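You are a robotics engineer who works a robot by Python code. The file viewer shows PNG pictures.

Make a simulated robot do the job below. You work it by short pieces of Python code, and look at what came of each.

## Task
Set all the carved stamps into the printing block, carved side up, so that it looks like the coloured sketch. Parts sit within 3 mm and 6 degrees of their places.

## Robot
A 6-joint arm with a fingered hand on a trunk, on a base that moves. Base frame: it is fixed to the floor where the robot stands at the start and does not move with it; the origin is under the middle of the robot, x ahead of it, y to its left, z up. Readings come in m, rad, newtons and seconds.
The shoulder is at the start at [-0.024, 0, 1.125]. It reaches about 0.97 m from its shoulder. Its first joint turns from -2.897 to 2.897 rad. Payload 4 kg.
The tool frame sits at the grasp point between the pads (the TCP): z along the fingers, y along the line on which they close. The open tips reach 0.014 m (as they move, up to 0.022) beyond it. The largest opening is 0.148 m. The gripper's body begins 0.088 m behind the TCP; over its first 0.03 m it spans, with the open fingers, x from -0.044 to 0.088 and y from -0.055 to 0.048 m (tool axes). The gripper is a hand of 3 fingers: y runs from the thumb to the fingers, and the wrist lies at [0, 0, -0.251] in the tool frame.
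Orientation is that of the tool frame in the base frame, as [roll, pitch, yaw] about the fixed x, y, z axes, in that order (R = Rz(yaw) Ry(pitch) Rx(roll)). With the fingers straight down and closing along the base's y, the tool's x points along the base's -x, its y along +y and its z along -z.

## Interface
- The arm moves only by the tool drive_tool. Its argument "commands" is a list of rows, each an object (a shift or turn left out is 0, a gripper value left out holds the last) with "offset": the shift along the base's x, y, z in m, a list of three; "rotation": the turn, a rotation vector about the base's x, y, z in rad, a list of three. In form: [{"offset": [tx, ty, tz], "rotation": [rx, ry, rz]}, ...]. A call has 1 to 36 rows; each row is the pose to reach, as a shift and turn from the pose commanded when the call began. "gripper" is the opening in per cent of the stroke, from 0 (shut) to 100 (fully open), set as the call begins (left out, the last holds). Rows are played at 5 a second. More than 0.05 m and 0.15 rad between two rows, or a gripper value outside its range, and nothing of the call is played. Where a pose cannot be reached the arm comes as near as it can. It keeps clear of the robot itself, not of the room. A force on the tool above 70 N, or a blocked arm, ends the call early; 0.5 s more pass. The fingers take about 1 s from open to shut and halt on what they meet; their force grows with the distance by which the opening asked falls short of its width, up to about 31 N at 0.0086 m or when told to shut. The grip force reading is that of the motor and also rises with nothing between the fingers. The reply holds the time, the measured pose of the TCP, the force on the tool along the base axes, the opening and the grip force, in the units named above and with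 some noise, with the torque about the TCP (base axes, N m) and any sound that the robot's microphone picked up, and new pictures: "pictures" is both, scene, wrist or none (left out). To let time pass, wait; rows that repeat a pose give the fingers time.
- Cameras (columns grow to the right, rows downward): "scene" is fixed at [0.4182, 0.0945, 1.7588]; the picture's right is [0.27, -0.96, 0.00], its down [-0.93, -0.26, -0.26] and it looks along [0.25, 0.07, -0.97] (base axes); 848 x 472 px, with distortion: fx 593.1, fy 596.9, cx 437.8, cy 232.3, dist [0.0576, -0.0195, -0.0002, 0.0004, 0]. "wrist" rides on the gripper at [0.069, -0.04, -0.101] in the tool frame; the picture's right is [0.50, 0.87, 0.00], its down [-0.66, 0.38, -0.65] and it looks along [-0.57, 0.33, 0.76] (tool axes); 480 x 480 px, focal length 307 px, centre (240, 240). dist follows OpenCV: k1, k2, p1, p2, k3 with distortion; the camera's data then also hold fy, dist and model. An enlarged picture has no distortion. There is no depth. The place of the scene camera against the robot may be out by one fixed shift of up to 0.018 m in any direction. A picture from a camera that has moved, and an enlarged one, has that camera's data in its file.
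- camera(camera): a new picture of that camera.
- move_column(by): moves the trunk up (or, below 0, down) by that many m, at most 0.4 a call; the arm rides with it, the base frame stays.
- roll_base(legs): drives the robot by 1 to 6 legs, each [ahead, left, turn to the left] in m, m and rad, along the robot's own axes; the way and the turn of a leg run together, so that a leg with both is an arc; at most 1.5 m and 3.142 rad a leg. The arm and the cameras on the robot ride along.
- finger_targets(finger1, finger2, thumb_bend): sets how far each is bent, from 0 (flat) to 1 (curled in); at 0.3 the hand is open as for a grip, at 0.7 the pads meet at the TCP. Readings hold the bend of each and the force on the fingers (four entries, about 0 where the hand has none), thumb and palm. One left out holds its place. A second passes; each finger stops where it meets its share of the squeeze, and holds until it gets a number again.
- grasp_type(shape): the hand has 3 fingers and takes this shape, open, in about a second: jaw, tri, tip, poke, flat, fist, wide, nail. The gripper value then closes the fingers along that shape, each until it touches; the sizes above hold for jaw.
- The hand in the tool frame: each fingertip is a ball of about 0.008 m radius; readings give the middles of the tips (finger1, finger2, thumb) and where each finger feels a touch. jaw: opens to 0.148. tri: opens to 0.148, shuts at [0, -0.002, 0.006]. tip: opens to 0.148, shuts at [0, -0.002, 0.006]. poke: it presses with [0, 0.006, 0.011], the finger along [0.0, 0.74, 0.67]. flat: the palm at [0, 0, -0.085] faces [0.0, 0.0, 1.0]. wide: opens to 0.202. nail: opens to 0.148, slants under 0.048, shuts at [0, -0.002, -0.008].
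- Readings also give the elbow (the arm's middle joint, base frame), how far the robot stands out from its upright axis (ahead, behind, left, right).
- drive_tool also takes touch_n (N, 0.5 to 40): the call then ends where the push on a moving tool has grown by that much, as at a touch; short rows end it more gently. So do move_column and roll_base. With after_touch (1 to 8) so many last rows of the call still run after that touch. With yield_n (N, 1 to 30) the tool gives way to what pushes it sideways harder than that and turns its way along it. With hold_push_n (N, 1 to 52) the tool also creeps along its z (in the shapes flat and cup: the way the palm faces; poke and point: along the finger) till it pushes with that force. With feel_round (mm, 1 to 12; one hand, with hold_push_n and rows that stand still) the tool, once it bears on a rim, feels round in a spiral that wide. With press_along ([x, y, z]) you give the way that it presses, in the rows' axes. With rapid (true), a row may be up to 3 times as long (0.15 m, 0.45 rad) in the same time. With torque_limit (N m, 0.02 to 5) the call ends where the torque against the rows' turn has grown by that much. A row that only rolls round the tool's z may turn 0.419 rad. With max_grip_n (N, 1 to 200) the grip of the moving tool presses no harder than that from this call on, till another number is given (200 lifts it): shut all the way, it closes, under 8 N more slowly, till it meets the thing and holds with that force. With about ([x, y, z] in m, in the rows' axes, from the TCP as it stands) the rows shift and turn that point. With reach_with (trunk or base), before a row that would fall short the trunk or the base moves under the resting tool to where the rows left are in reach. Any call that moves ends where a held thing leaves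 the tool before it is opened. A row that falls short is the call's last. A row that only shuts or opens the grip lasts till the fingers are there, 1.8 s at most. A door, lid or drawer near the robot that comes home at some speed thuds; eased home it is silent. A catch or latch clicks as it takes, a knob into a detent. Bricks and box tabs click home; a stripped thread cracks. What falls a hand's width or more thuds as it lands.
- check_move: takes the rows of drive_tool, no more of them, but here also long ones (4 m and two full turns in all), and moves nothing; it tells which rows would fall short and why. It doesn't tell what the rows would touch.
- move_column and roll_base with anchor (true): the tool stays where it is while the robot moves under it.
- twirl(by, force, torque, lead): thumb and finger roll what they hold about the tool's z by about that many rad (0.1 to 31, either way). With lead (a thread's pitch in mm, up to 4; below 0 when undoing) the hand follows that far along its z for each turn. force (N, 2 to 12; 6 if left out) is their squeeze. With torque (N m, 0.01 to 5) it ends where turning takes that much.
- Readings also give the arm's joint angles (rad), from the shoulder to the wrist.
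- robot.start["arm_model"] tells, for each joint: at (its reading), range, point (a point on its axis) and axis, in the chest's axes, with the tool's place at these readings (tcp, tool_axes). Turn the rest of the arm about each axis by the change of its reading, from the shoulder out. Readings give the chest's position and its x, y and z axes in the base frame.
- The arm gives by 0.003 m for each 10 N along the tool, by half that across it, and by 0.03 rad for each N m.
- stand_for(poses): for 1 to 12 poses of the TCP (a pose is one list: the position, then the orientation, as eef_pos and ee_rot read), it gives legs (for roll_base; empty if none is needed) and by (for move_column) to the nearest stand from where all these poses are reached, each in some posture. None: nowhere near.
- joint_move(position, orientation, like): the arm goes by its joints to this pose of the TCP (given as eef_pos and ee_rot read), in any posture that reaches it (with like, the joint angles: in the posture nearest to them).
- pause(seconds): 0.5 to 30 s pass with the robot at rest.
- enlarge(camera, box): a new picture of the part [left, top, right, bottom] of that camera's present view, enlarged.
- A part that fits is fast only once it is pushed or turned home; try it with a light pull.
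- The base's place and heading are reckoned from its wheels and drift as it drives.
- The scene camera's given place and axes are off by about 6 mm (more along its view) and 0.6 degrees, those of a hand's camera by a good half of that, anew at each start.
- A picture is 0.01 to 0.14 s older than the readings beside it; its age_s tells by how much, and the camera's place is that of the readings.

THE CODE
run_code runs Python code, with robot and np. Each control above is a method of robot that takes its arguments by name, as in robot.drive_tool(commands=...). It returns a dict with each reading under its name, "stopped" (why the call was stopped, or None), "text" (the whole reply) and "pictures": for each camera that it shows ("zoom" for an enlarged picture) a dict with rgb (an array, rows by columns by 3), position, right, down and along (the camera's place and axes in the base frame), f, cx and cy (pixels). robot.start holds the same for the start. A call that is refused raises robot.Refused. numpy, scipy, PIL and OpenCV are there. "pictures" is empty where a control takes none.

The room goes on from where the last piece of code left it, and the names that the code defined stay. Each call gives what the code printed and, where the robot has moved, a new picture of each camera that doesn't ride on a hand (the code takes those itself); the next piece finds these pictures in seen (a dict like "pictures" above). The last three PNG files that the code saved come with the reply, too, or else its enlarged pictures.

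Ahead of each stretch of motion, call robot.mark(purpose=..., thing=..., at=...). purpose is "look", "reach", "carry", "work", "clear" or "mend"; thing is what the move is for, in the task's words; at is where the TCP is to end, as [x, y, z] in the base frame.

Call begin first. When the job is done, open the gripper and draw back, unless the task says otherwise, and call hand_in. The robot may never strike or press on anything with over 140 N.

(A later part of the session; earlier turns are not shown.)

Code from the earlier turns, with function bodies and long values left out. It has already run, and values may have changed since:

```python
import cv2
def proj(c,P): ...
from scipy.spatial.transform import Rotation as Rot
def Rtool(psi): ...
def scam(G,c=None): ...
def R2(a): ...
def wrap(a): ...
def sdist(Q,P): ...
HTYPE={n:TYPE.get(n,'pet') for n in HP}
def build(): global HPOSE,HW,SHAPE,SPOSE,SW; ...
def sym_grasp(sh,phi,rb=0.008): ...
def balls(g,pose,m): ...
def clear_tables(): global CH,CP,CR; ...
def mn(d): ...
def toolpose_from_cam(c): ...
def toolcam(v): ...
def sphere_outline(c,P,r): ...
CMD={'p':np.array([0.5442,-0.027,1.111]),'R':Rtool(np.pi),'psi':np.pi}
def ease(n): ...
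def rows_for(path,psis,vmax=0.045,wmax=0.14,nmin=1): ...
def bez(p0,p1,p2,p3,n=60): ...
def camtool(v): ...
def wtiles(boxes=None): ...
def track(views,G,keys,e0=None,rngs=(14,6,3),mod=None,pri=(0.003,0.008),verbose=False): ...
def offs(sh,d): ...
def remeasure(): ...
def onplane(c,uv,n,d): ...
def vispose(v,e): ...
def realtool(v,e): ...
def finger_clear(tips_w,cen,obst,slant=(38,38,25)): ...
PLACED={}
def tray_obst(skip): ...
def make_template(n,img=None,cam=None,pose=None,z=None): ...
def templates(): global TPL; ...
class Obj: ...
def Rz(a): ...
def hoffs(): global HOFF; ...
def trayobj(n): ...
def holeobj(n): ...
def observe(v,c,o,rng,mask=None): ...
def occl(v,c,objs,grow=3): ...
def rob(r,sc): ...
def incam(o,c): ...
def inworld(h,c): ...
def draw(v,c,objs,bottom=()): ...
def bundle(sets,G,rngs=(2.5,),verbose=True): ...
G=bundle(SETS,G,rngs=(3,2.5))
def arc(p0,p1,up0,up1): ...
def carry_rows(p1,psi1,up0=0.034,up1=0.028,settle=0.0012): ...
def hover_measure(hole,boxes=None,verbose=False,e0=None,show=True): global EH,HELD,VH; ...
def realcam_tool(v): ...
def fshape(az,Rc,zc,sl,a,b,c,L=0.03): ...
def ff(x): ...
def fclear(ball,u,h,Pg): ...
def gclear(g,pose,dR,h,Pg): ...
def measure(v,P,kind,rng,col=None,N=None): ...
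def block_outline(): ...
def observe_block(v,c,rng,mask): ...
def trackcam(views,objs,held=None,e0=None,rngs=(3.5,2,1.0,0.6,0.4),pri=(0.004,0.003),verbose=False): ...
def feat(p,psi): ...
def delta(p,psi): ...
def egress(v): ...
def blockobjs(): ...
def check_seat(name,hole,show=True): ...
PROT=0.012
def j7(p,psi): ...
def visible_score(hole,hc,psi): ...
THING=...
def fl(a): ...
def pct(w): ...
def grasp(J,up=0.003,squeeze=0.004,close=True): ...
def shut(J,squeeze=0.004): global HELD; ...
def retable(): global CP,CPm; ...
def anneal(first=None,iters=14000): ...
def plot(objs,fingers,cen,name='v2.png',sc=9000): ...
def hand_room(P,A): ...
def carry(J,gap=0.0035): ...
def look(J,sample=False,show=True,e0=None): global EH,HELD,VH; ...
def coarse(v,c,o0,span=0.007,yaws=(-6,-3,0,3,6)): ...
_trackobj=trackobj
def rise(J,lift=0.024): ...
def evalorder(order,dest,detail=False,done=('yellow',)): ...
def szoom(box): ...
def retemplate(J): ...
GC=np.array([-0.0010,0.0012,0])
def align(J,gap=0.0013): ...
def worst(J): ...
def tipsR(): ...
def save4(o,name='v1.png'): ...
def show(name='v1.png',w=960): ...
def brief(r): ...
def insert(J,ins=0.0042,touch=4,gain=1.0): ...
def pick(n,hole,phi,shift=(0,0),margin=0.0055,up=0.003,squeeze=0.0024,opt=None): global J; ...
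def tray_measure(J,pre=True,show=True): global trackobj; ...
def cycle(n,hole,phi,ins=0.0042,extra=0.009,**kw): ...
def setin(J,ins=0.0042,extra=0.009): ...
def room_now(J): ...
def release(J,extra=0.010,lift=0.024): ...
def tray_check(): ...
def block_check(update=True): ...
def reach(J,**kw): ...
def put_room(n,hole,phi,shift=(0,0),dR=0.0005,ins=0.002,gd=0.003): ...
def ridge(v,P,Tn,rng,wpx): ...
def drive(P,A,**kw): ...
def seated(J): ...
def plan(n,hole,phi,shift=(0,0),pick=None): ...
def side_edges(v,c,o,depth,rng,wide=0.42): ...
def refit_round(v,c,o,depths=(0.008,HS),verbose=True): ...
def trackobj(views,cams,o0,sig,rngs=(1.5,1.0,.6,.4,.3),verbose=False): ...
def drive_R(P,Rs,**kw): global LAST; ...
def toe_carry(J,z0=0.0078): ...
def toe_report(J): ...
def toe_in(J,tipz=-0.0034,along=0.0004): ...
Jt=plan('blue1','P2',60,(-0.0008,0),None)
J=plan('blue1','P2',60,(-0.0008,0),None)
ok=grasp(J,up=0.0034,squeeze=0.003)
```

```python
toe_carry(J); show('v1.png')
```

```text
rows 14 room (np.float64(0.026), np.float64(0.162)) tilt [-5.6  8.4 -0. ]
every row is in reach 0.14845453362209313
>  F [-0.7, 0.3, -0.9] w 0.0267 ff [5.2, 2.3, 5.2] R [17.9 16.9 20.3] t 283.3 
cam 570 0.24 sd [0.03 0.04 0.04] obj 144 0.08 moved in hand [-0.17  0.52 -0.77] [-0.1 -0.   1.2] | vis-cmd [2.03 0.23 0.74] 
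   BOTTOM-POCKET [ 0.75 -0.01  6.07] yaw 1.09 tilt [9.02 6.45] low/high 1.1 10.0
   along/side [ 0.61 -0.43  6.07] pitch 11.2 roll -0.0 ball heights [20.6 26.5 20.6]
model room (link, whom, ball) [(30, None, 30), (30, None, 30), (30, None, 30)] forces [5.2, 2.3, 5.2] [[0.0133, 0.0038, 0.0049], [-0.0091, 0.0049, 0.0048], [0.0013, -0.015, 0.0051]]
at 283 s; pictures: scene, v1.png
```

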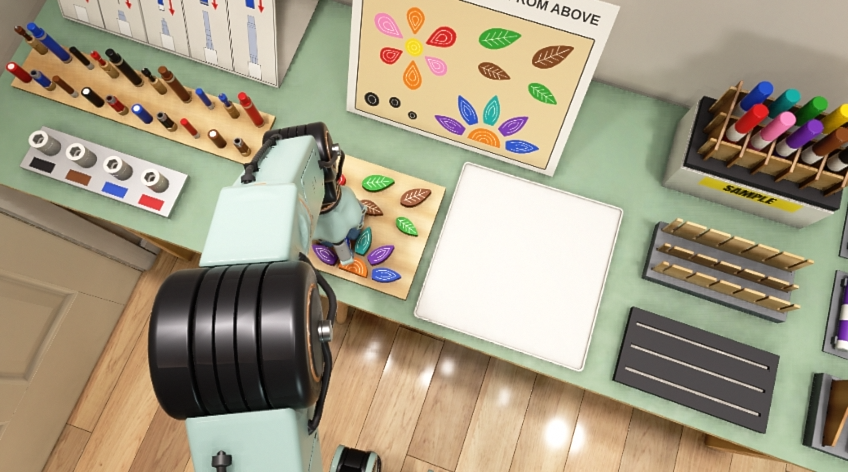

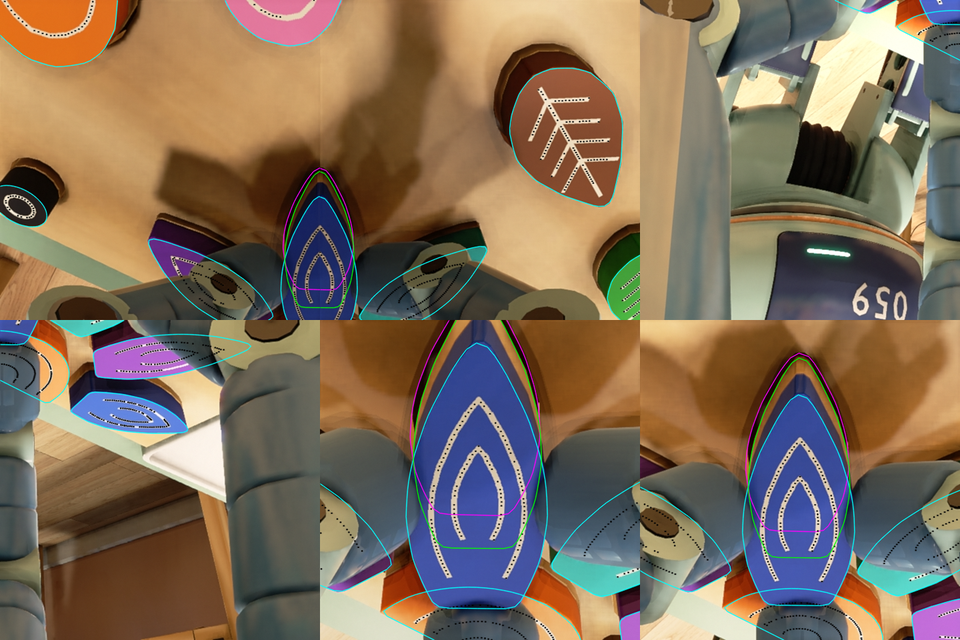

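```python
for i in range(3):
    look(J,e0=EH,show=(i==2)); toe_report(J)
show('v1.png')
```

```text
cam 576 0.24 sd [0.03 0.04 0.04] obj 144 0.08 moved in hand [-0.02 -0.02 -0.02] [-0.  0.  0.] | vis-cmd [2.03 0.23 0.74] 
   BOTTOM-POCKET [ 0.72 -0.03  6.05] yaw 1.10 tilt [9.03 6.46] low/high 1.1 10.0
   along/side [ 0.58 -0.44  6.05] pitch 11.2 roll -0.0 ball heights [20.6 26.4 20.6]
model room (link, whom, ball) [(30, None, 30), (30, None, 30), (30, None, 30)] forces [5.2, 2.3, 5.2] [[0.0133, 0.0038, 0.0049], [-0.0091, 0.0049, 0.0048], [0.0013, -0.015, 0.0051]]
cam 567 0.25 sd [0.03 0.04 0.04] obj 141 0.07 moved in hand [-0.  0.  0.] [0. 0. 0.] | vis-cmd [2.03 0.23 0.74] 
   BOTTOM-POCKET [ 0.72 -0.03  6.05] yaw 1.11 tilt [9.05 6.45] low/high 1.1 10.0
   along/side [ 0.58 -0.43  6.05] pitch 11.2 roll 0.0 ball heights [20.6 26.4 20.6]
model room (link, whom, ball) [(30, None, 30), (30, None, 30), (30, None, 30)] forces [5.2, 2.3, 5.2] [[0.0133, 0.0038, 0.0049], [-0.0091, 0.0049, 0.0048], [0.0013, -0.015, 0.0051]]
cam 575 0.25 sd [0.03 0.04 0.04] obj 147 0.07 moved in hand [-0. -0. -0.] [ 0.1  0.  -0. ] | vis-cmd [2.03 0.23 0.74] 
   BOTTOM-POCKET [ 0.71 -0.02  6.04] yaw 1.11 tilt [9.08 6.4 ] low/high 1.0 10.0
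   along/side [ 0.57 -0.41  6.04] pitch 11.2 roll 0.1 ball heights [20.6 26.4 20.6]
model room (link, whom, ball) [(30, None, 30), (30, None, 30), (30, None, 30)] forces [5.2, 2.3, 5.2] [[0.0133, 0.0038, 0.0049], [-0.0091, 0.0049, 0.0048], [0.0013, -0.015, 0.0051]]
at 283 s; pictures: v1.png
```

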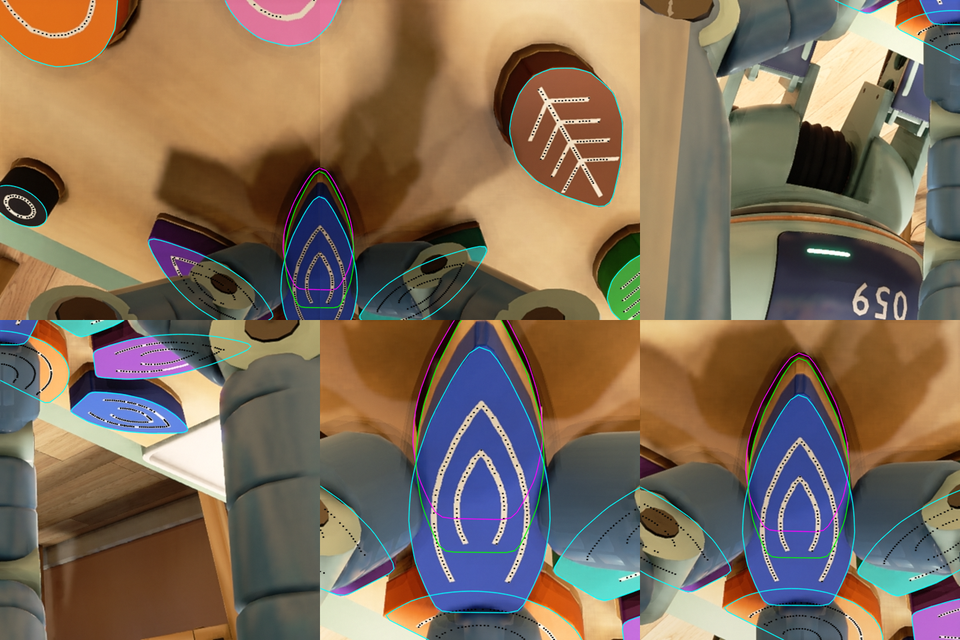

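```python
toe_in(J); show('v1.png')
```

```text
tip to -3.4
>  F [-0.7, 0.2, 0.1] w 0.0264 ff [6.4, 2.6, 6.3] R [17.9 17.1 18.9] t 285.0 
cam 569 0.28 sd [0.03 0.04 0.04] obj 142 0.06 moved in hand [ 0.12 -0.23  0.14] [-0.5  0.7 -0.4] | vis-cmd [1.85 0.93 1.35] 
   BOTTOM-POCKET [0.1  0.67 2.39] yaw -0.28 tilt [9.91 6.69] low/high -3.0 6.6
   along/side [0.46 0.49 2.39] pitch 12.0 roll 0.0 ball heights [16.8 23.1 16.5]
model room (link, whom, ball) [(2.6, 'P3', 3.2), (30, None, 30), (3.5, 'P1', 3.5)] forces [6.4, 2.6, 6.3] [[0.013, 0.0056, 0.0047], [-0.0089, 0.0053, 0.0036], [0.0021, -0.0134, 0.0049]]
at 285 s; pictures: scene, v1.png
```

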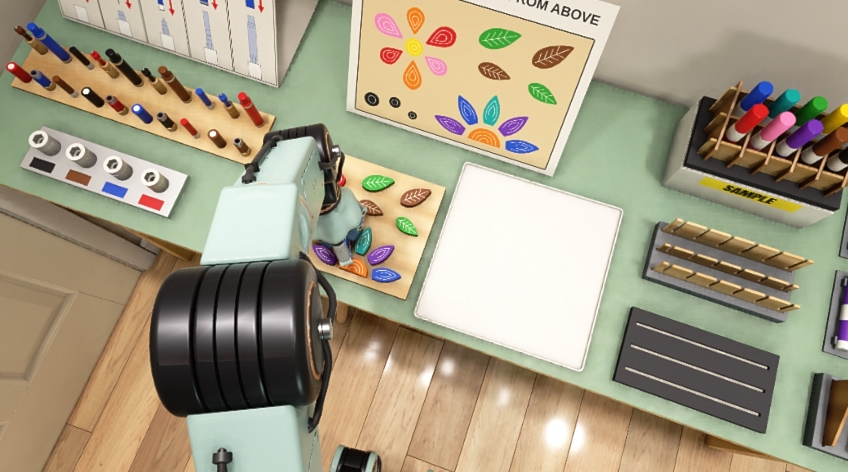

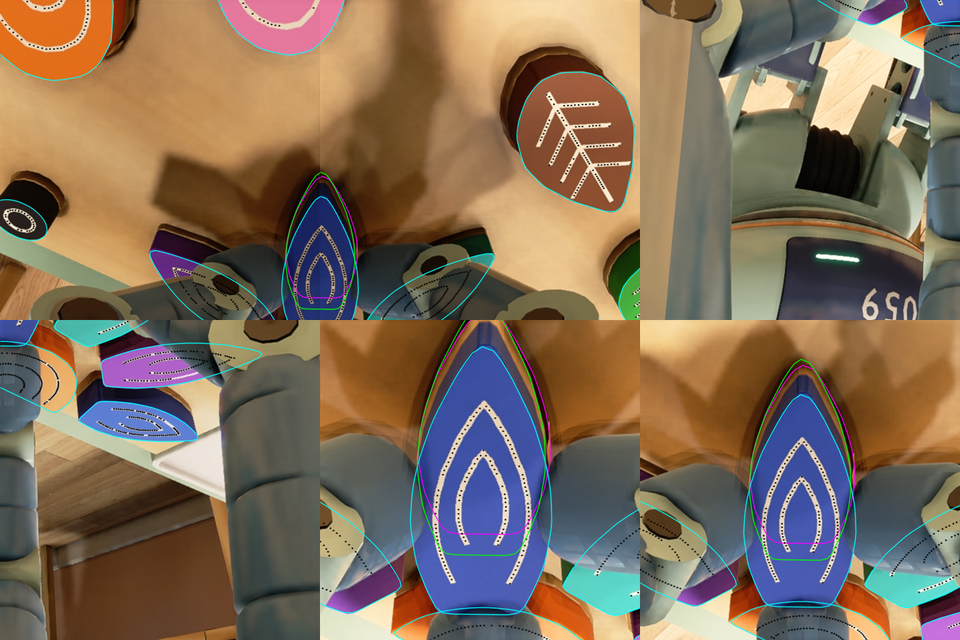

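```python
h=holeobj('P2'); d=h.R@[0,-0.0004,0]+[0,0,-0.0004]
r=drive_R([CMD['p']+d],[Rot.identity()],touch_n=3); brief(r)
look(J,e0=EH); toe_report(J)
```

```text
>  F [0.3, 0.9, 0.1] w 0.0264 ff [6.4, 2.5, 6.5] R [17.9 17.1 18.9] t 285.6 
cam 539 0.26 sd [0.03 0.03 0.04] obj 141 0.06 moved in hand [-0.05  0.04 -0.01] [ 0.1 -0.   0.4] | vis-cmd [1.82 0.18 0.93] 
   BOTTOM-POCKET [ 0.28 -0.37  1.56] yaw 0.13 tilt [9.83 6.69] low/high -3.8 5.8
   along/side [ 0.02 -0.46  1.56] pitch 12.0 roll 0.1 ball heights [16.  22.3 15.6]
model room (link, whom, ball) [(0.5, 'P3', 1.9), (30, None, 30), (2.3, 'P1', 3.6)] forces [6.4, 2.5, 6.5] [[0.0128, 0.0048, 0.0052], [-0.009, 0.0054, 0.0041], [0.0014, -0.0147, 0.0043]]
at 286 s; pictures: scene, 1218_zoom.png, 1219_zoom.png, 1220_zoom.png
```

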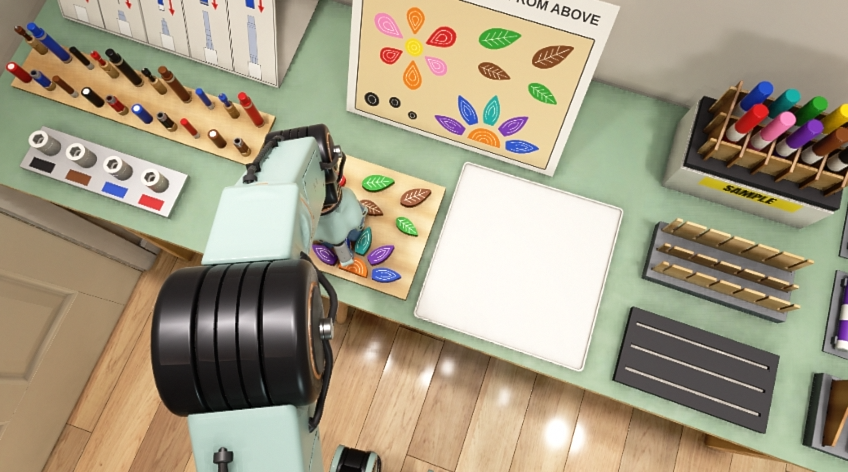

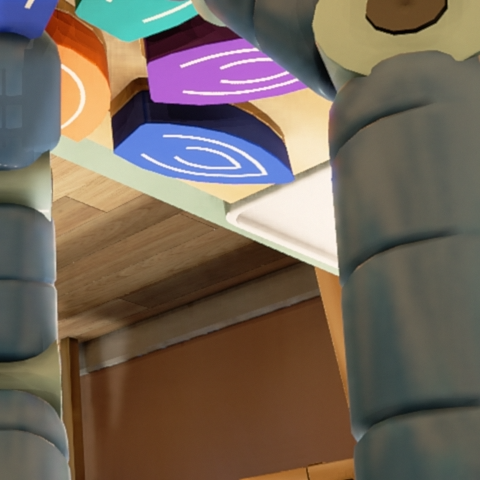

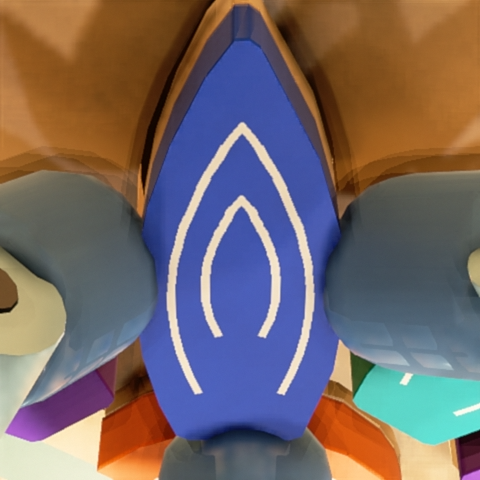

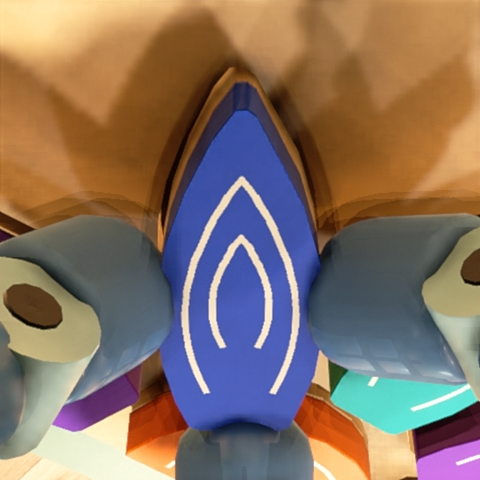

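```python
tips=J['p']+(np.array(LAST['fingertips'])+GC)@J['Rt'].T; c3=J['p']+J['Rt']@GC
print(np.array(LAST['fingertips']).round(4),GC)
ft=np.array(LAST['fingertips'])
for dR in (0,0.002,0.004,0.006,0.0075):
    out=[]
    for f in ft:
        u=f[:2]/np.linalg.norm(f[:2]); f2=f+np.r_[u*dR,0]; T=J['p']+J['Rt']@(f2+GC); uu=(T-c3)[:2]; uu/=np.linalg.norm(uu); best=(30,None,30)
        for hh,oo in PLACED.items():
            if hh==J['hole'] or np.linalg.norm(oo.t[:2]-T[:2])>0.05: continue
            Pg=oo.W(oo.out)[:,:2]; d=fclear(T[:2],uu,T[2]-oo.t[2],Pg.repeat(2,0)); ball=np.hypot(max(0,sdist(T[:2],Pg)[0][0]),max(0,T[2]-oo.t[2]))*1e3-8
            if d<best[0]: best=(round(d,1),hh,round(float(ball),1),round((T[2]-G['zb'])*1e3,1))
        out.append(best)
    print(dR,out)
```

```text
[[ 0.0154  0.0092  0.0053]
 [-0.015   0.0082  0.0036]
 [ 0.0005 -0.0189  0.0057]] [-0.001   0.0012  0.    ]
0 [(0.5, 'P3', 1.9, np.float64(16.0)), (30, None, 30), (2.3, 'P1', 3.6, np.float64(15.6))]
0.002 [(-0.0, 'P3', 1.3, np.float64(15.8)), (30, None, 30), (1.8, 'P1', 3.0, np.float64(15.5))]
0.004 [(-0.6, 'P3', 0.7, np.float64(15.6)), (30, None, 30), (1.3, 'P1', 2.5, np.float64(15.3))]
0.006 [(-1.5, 'P3', 0.2, np.float64(15.4)), (30, None, 30), (0.9, 'P1', 2.0, np.float64(15.1))]
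0.0075 [(-1.8, 'P3', -0.2, np.float64(15.3)), (30, None, 30), (0.6, 'P1', 1.6, np.float64(15.0))]
at 286 s; pictures: none, as the robot has not moved
```

```python
d=h.R@[0.0003,0.0005,0]+[0,0,0.0008]
robot.mark(purpose='clear',thing=THING['blue1'],at=fl(CMD['p']+d+[0,0,0.026]))
r=drive_R([CMD['p']+d],[Rot.identity()],gripper=pct(J['w']+0.0110)); brief(r)
for i in range(4):
    look(J,e0=EH,show=(i==3)); toe_report(J)
show('v1.png')
```

```text
>  F [-0.2, -0.8, 0.0] w 0.0312 ff [0.1, 0.0, 0.0] R [20.6 18.8 22.9] t 286.3 
cam 603 0.25 sd [0.03 0.03 0.04] obj 154 0.11 moved in hand [-2.86 -2.22 -7.2 ] [  6.9 -10.5  -0.5] | vis-cmd [1.57 0.52 1.15] 
   BOTTOM-POCKET [ 0.22  0.38 -4.98] yaw -0.43 tilt [-0.6  -0.21] low/high -5.2 -4.7
   along/side [ 0.39  0.19 -4.98] pitch -0.6 roll -0.2 ball heights [16.7 22.1 16.6]
model room (link, whom, ball) [(1.2, 'P3', 2.4), (30, None, 30), (2.4, 'P1', 2.5)] forces [0.1, 0.0, 0.0] None
cam 618 0.26 sd [0.03 0.03 0.04] obj 157 0.11 moved in hand [-0.03 -0.03 -0.03] [0.1 0.1 0.1] | vis-cmd [1.56 0.52 1.15] 
   BOTTOM-POCKET [ 0.15  0.39 -5.01] yaw -0.38 tilt [-0.48 -0.35] low/high -5.2 -4.7
   along/side [ 0.35  0.23 -5.01] pitch -0.6 roll 0.0 ball heights [16.7 22.1 16.6]
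model room (link, whom, ball) [(1.2, 'P3', 2.4), (30, None, 30), (2.4, 'P1', 2.5)] forces [0.1, 0.0, 0.0] None
cam 611 0.26 sd [0.03 0.04 0.04] obj 157 0.11 moved in hand [-0.02 -0.01 -0.02] [-0.1  0.  -0. ] | vis-cmd [1.57 0.52 1.16] 
   BOTTOM-POCKET [ 0.13  0.36 -5.03] yaw -0.40 tilt [-0.47 -0.29] low/high -5.2 -4.8
   along/side [ 0.31  0.22 -5.03] pitch -0.6 roll -0.0 ball heights [16.7 22.1 16.6]
model room (link, whom, ball) [(1.2, 'P3', 2.4), (30, None, 30), (2.4, 'P1', 2.5)] forces [0.1, 0.0, 0.0] None
cam 608 0.27 sd [0.03 0.03 0.04] obj 158 0.11 moved in hand [0.02 0.01 0.02] [0.1 0.  0. ] | vis-cmd [1.57 0.53 1.16] 
   BOTTOM-POCKET [ 0.14  0.4  -5.01] yaw -0.37 tilt [-0.44 -0.39] low/high -5.2 -4.7
   along/side [ 0.35  0.25 -5.01] pitch -0.6 roll 0.1 ball heights [16.7 22.1 16.6]
model room (link, whom, ball) [(1.2, 'P3', 2.4), (30, None, 30), (2.4, 'P1', 2.5)] forces [0.1, 0.0, 0.0] None
at 286 s; pictures: scene, v1.png
```

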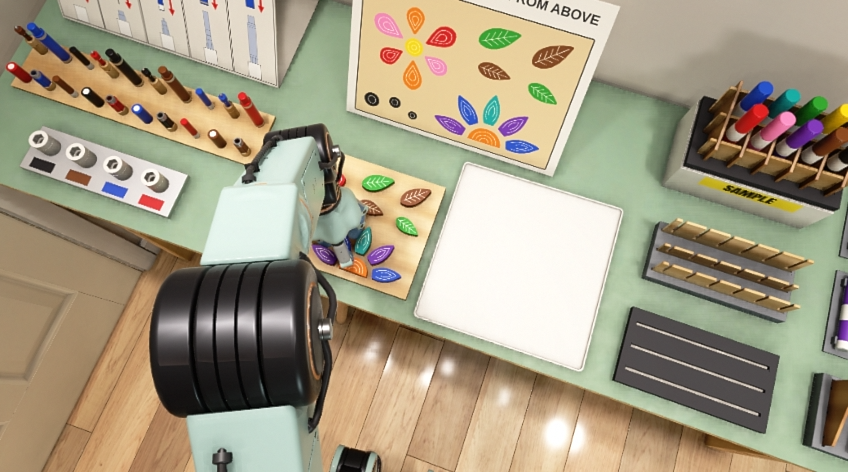

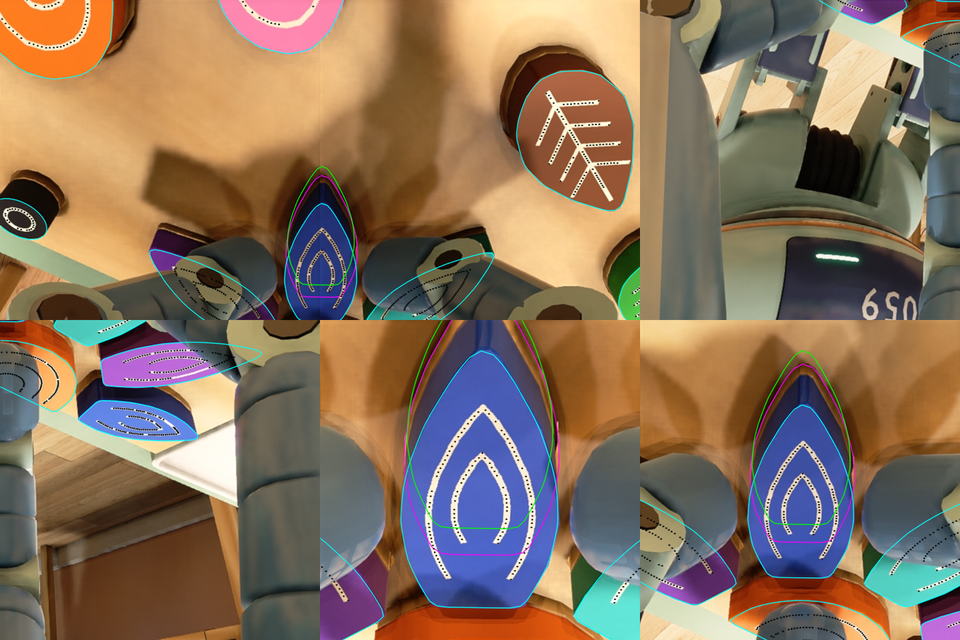

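```python
Rf=Rot.from_matrix(Rtool(CMD['psi'])@CMD['RR'].T); rv=Rf.as_rotvec(); print(np.degrees(rv))
zs=[0.004,0.011,0.020,0.028,0.032]; fr=[0,0,0.3,0.75,1]
robot.mark(purpose='clear',thing=THING['blue1'],at=fl(CMD['p']+[0,0,zs[-1]]))
r=drive_R([CMD['p']+[0,0,z] for z in zs],[Rot.from_rotvec(rv*f) for f in fr]); brief(r)
o,p=check_seat('blue1','P2'); PLACED['P2']=o; show('v2.png'); print(CMD['p'],CMD['psi'])
```

```text
[ 5.41055864 -8.55433994 -0.37033708]
>  F [0.5, -0.5, 0.0] w 0.038 ff [0.0, 0.1, 0.0] R [26.8 26.2 26.9] t 287.8 
seat blue1 cam 1137 0.17 obj 159 0.08 xy [-0.05  0.31] top over block 11.93 yaw -0.24 tilt [0.01 0.34]
[0.61086885 0.31050393 0.87480881] 0.07772730241173398
at 288 s; pictures: scene, v2.png
```

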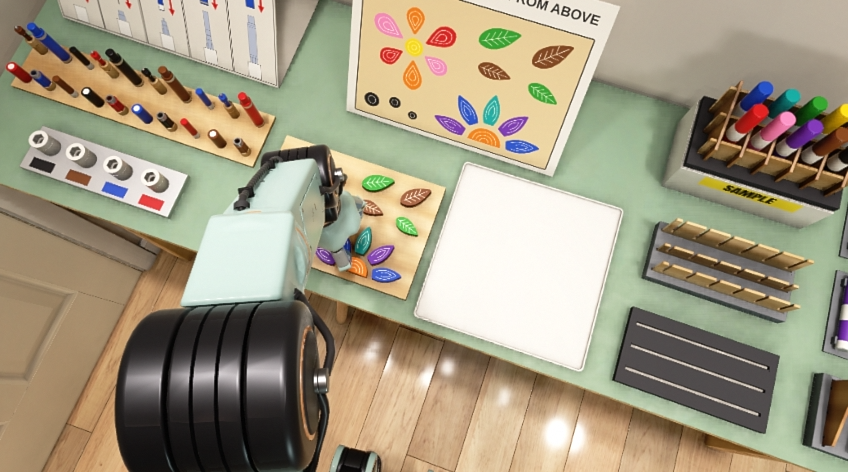

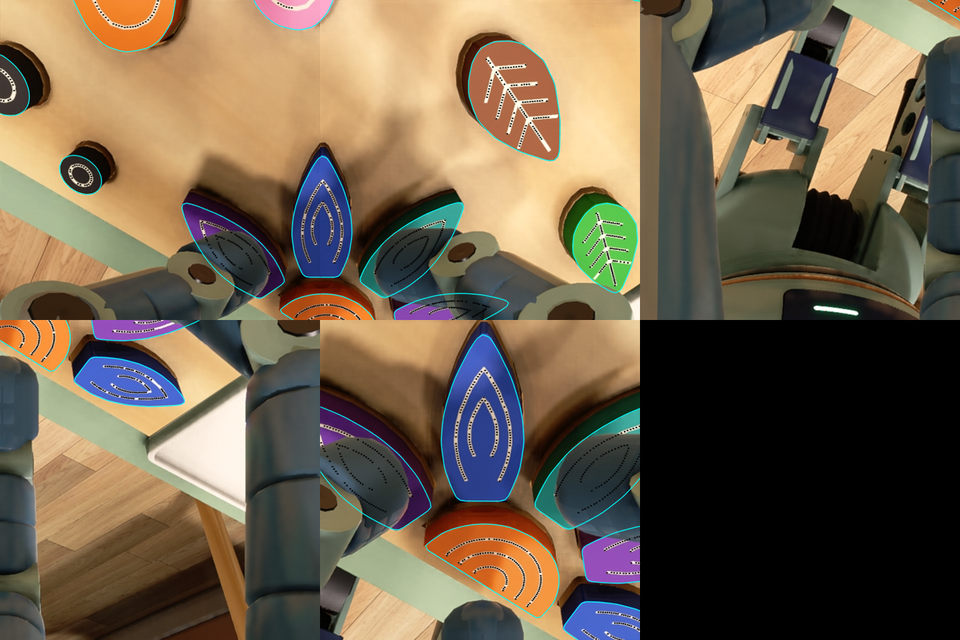

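```python
p0=CMD['p'].copy(); p3=np.array([0.58,0.0,0.95])
path=bez(p0,p0+[0,-0.01,0.06],p3+[0,0.10,0],p3,80)
P,A=rows_for(path,np.full(len(path),CMD['psi']))
print(len(P),hand_room(P,A))
chk=robot.check_move(commands=[{'offset':fl(q-p0)} for q in P])['text'].split('\n')[0]; print(chk)
if 'every row is in reach' in chk:
    robot.mark(purpose='clear',thing='printing block',at=fl(p3))
    r=drive(P,A,gripper=100); brief(r)
    block_check()
    import PIL.Image as PI
    z1=robot.enlarge(camera='scene',box=[230,125,455,310])['pictures']['zoom']['rgb']
    z2=robot.enlarge(camera='scene',box=[335,0,620,185])['pictures']['zoom']['rgb']
    PI.fromarray(z1).save('final_block.png'); PI.fromarray(z2).save('final_sketch.png')
```

```text
10 (np.float64(0.217), np.float64(0.182))
every row is in reach
>  F [0.8, 0.0, -0.5] w 0.1476 ff [0.1, 0.0, 0.0] R [81.9 82.2 81.9] t 290.3 
block: yellow [-0.3 -0.3] 0.0; redS [0.6 0.1] -0.6; brownS [ 0.1 -0.4] -1.1; pinkS [ 0.4 -0.3] -0.1; redL [-0.  -0.5] 1.3; blackL [-0.2 -0.1] 0.0; greenL [ 0.2 -0.4] 0.3; orangeS [ 0.1 -0.1] 0.4; pinkL [0.5 0. ] 0.6; orangeL [0.1 0.4] -0.7; brownL [ 0.2 -0.2] 0.5; greenS [-0.2 -0.4] 0.6; P3 few(41); P1 [0.3 0.5] -0.3; P5 [ 0.  -0.5] -0.0; half [ 0.3 -0.3] -1.8; blackM [-0.1  0.3] 0.0; blackS [-0.3 -0. ] 0.0; P4 [ 0.4 -0. ] -0.8; P2 [-0.1  0.3] -0.2
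at 290 s; pictures: scene, final_block.png, final_sketch.png
```

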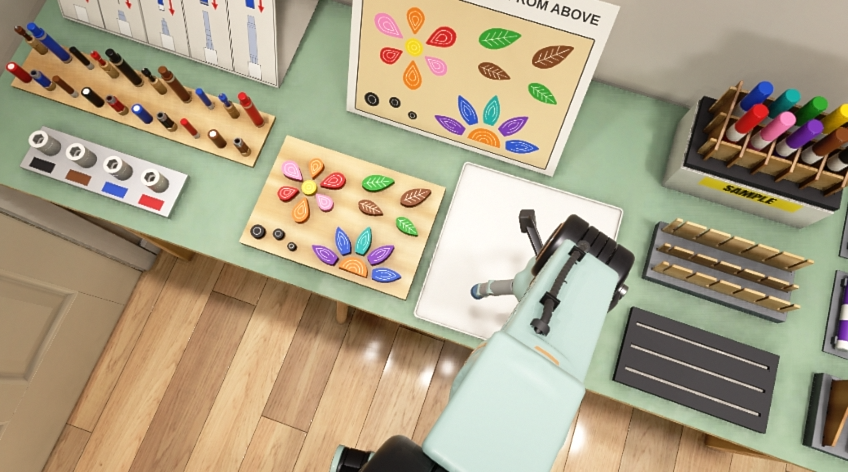

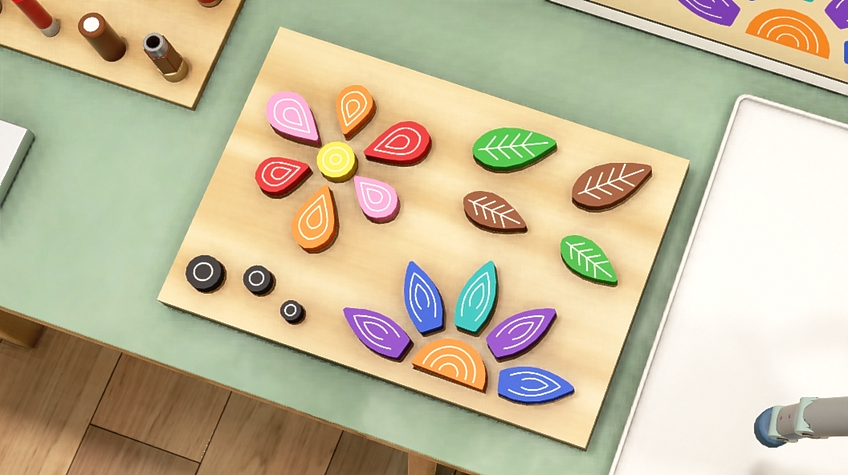

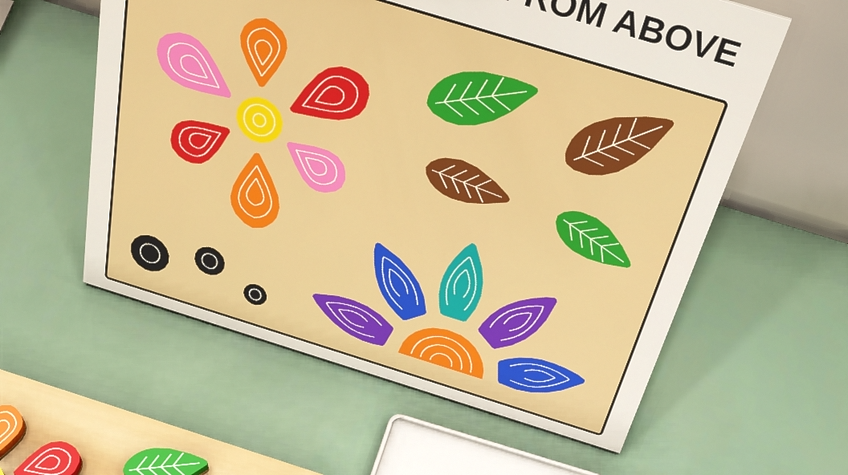

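```python
s0=robot.start['pictures']['scene'] if 'pictures' in robot.start else None
s1=robot.camera(camera='scene')['pictures']['scene']
print(s0['position'],s1['position'])
PI.fromarray(np.vstack([s0['rgb'],s1['rgb']])).save('start_end.png')
```

```text
[0.4182 0.0945 1.7588] [0.4182 0.0945 1.7588]
at 290 s; pictures: start_end.png
```

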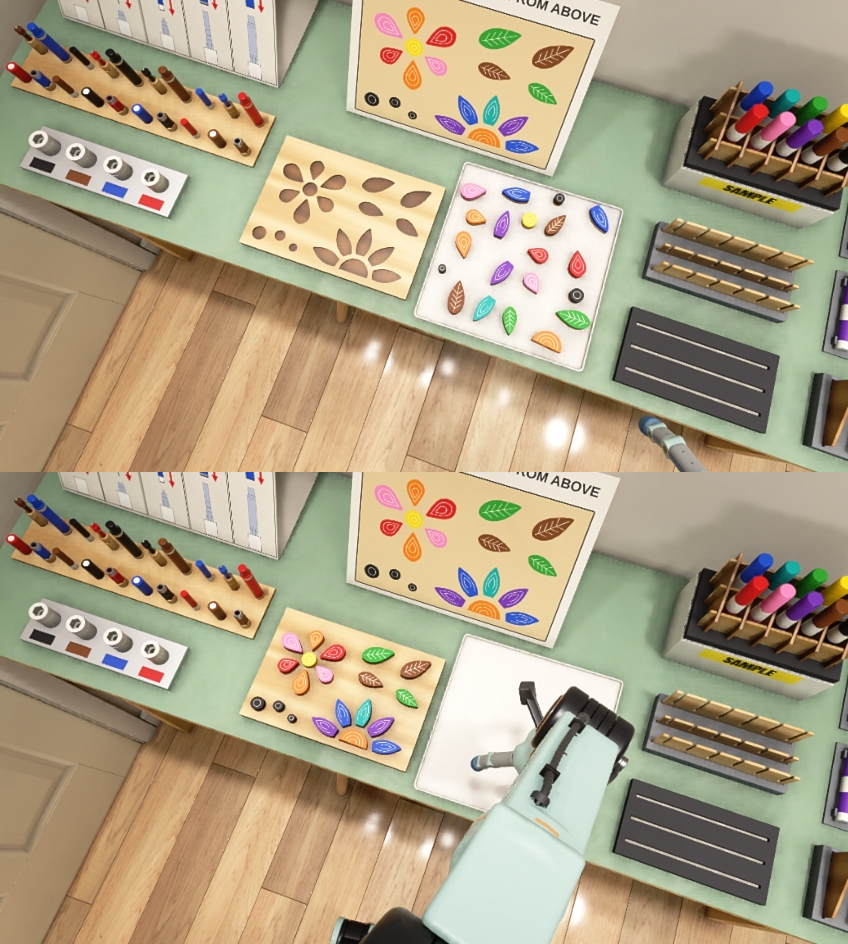

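```python
ims=[]
for nm,b in (('a',[300,215,441,294]),('b',[255,150,396,229])):
    v=szoom(b); c=scam(G,v)
    objs=[Obj('S',o.name,Rz(HPOSE[hh][2]) if HTYPE[hh][0]!='c' else Rz(o.yaw()),np.r_[HPOSE[hh][:2],G['zb']+PROT]) for hh,o in PLACED.items()]
    im=v['img'].copy()
    for o in objs: cv2.polylines(im,[(np.clip(proj(c,o.W(o.out)),-3000,3000)*16).astype(np.int32)],True,(0,0,0),1,cv2.LINE_AA,4)
    ims.append(im)
    if nm=='a':
        o1=PLACED['P3'].moved(np.zeros(6)); o1.R=Rz(o1.yaw()); o1.t[2]=G['zb']+PROT
        o,oi=_trackobj([v],[c],o1,[.003,.003,1e-6,1e-5,1e-5,.1],rngs=(1.2,.7,.4)); print('teal',oi['n'],((o.t[:2]-HPOSE['P3'][:2])*1e3).round(2),np.degrees(wrap(o.yaw()-HPOSE['P3'][2])).round(2))
PI.fromarray(np.vstack(ims)).save('final_overlay.png')
```

```text
teal 41 [0.39 0.26] -0.07
at 290 s; pictures: final_overlay.png
```

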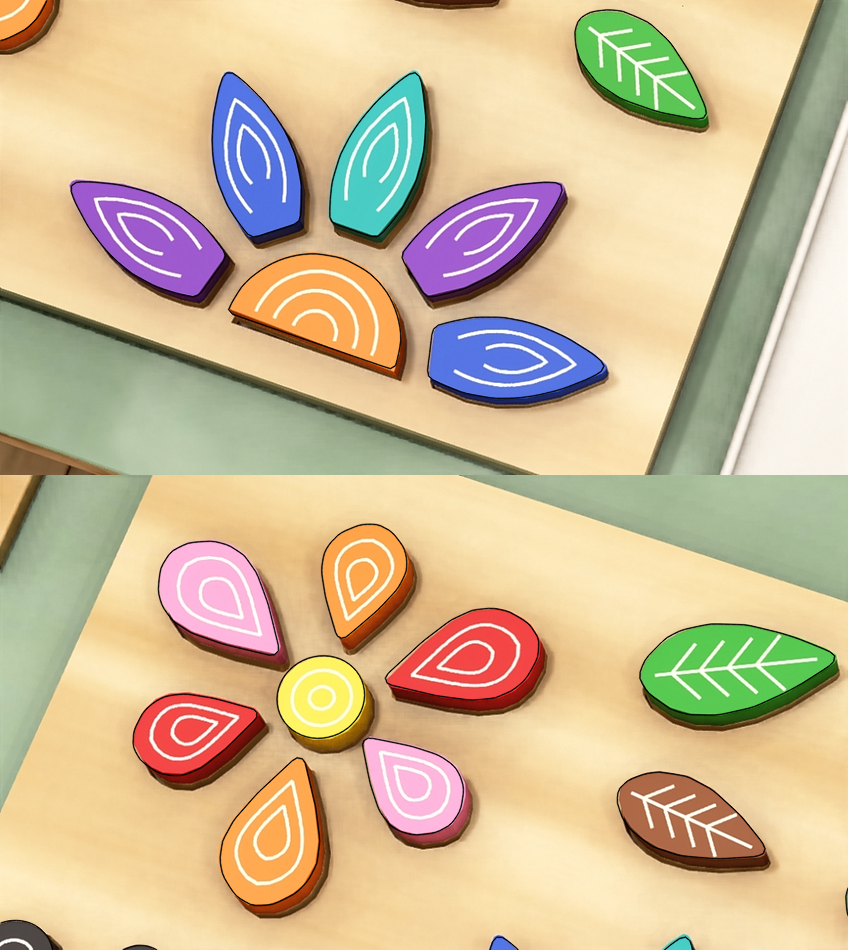

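Request:
hand_in()

```text
Handed in.
```

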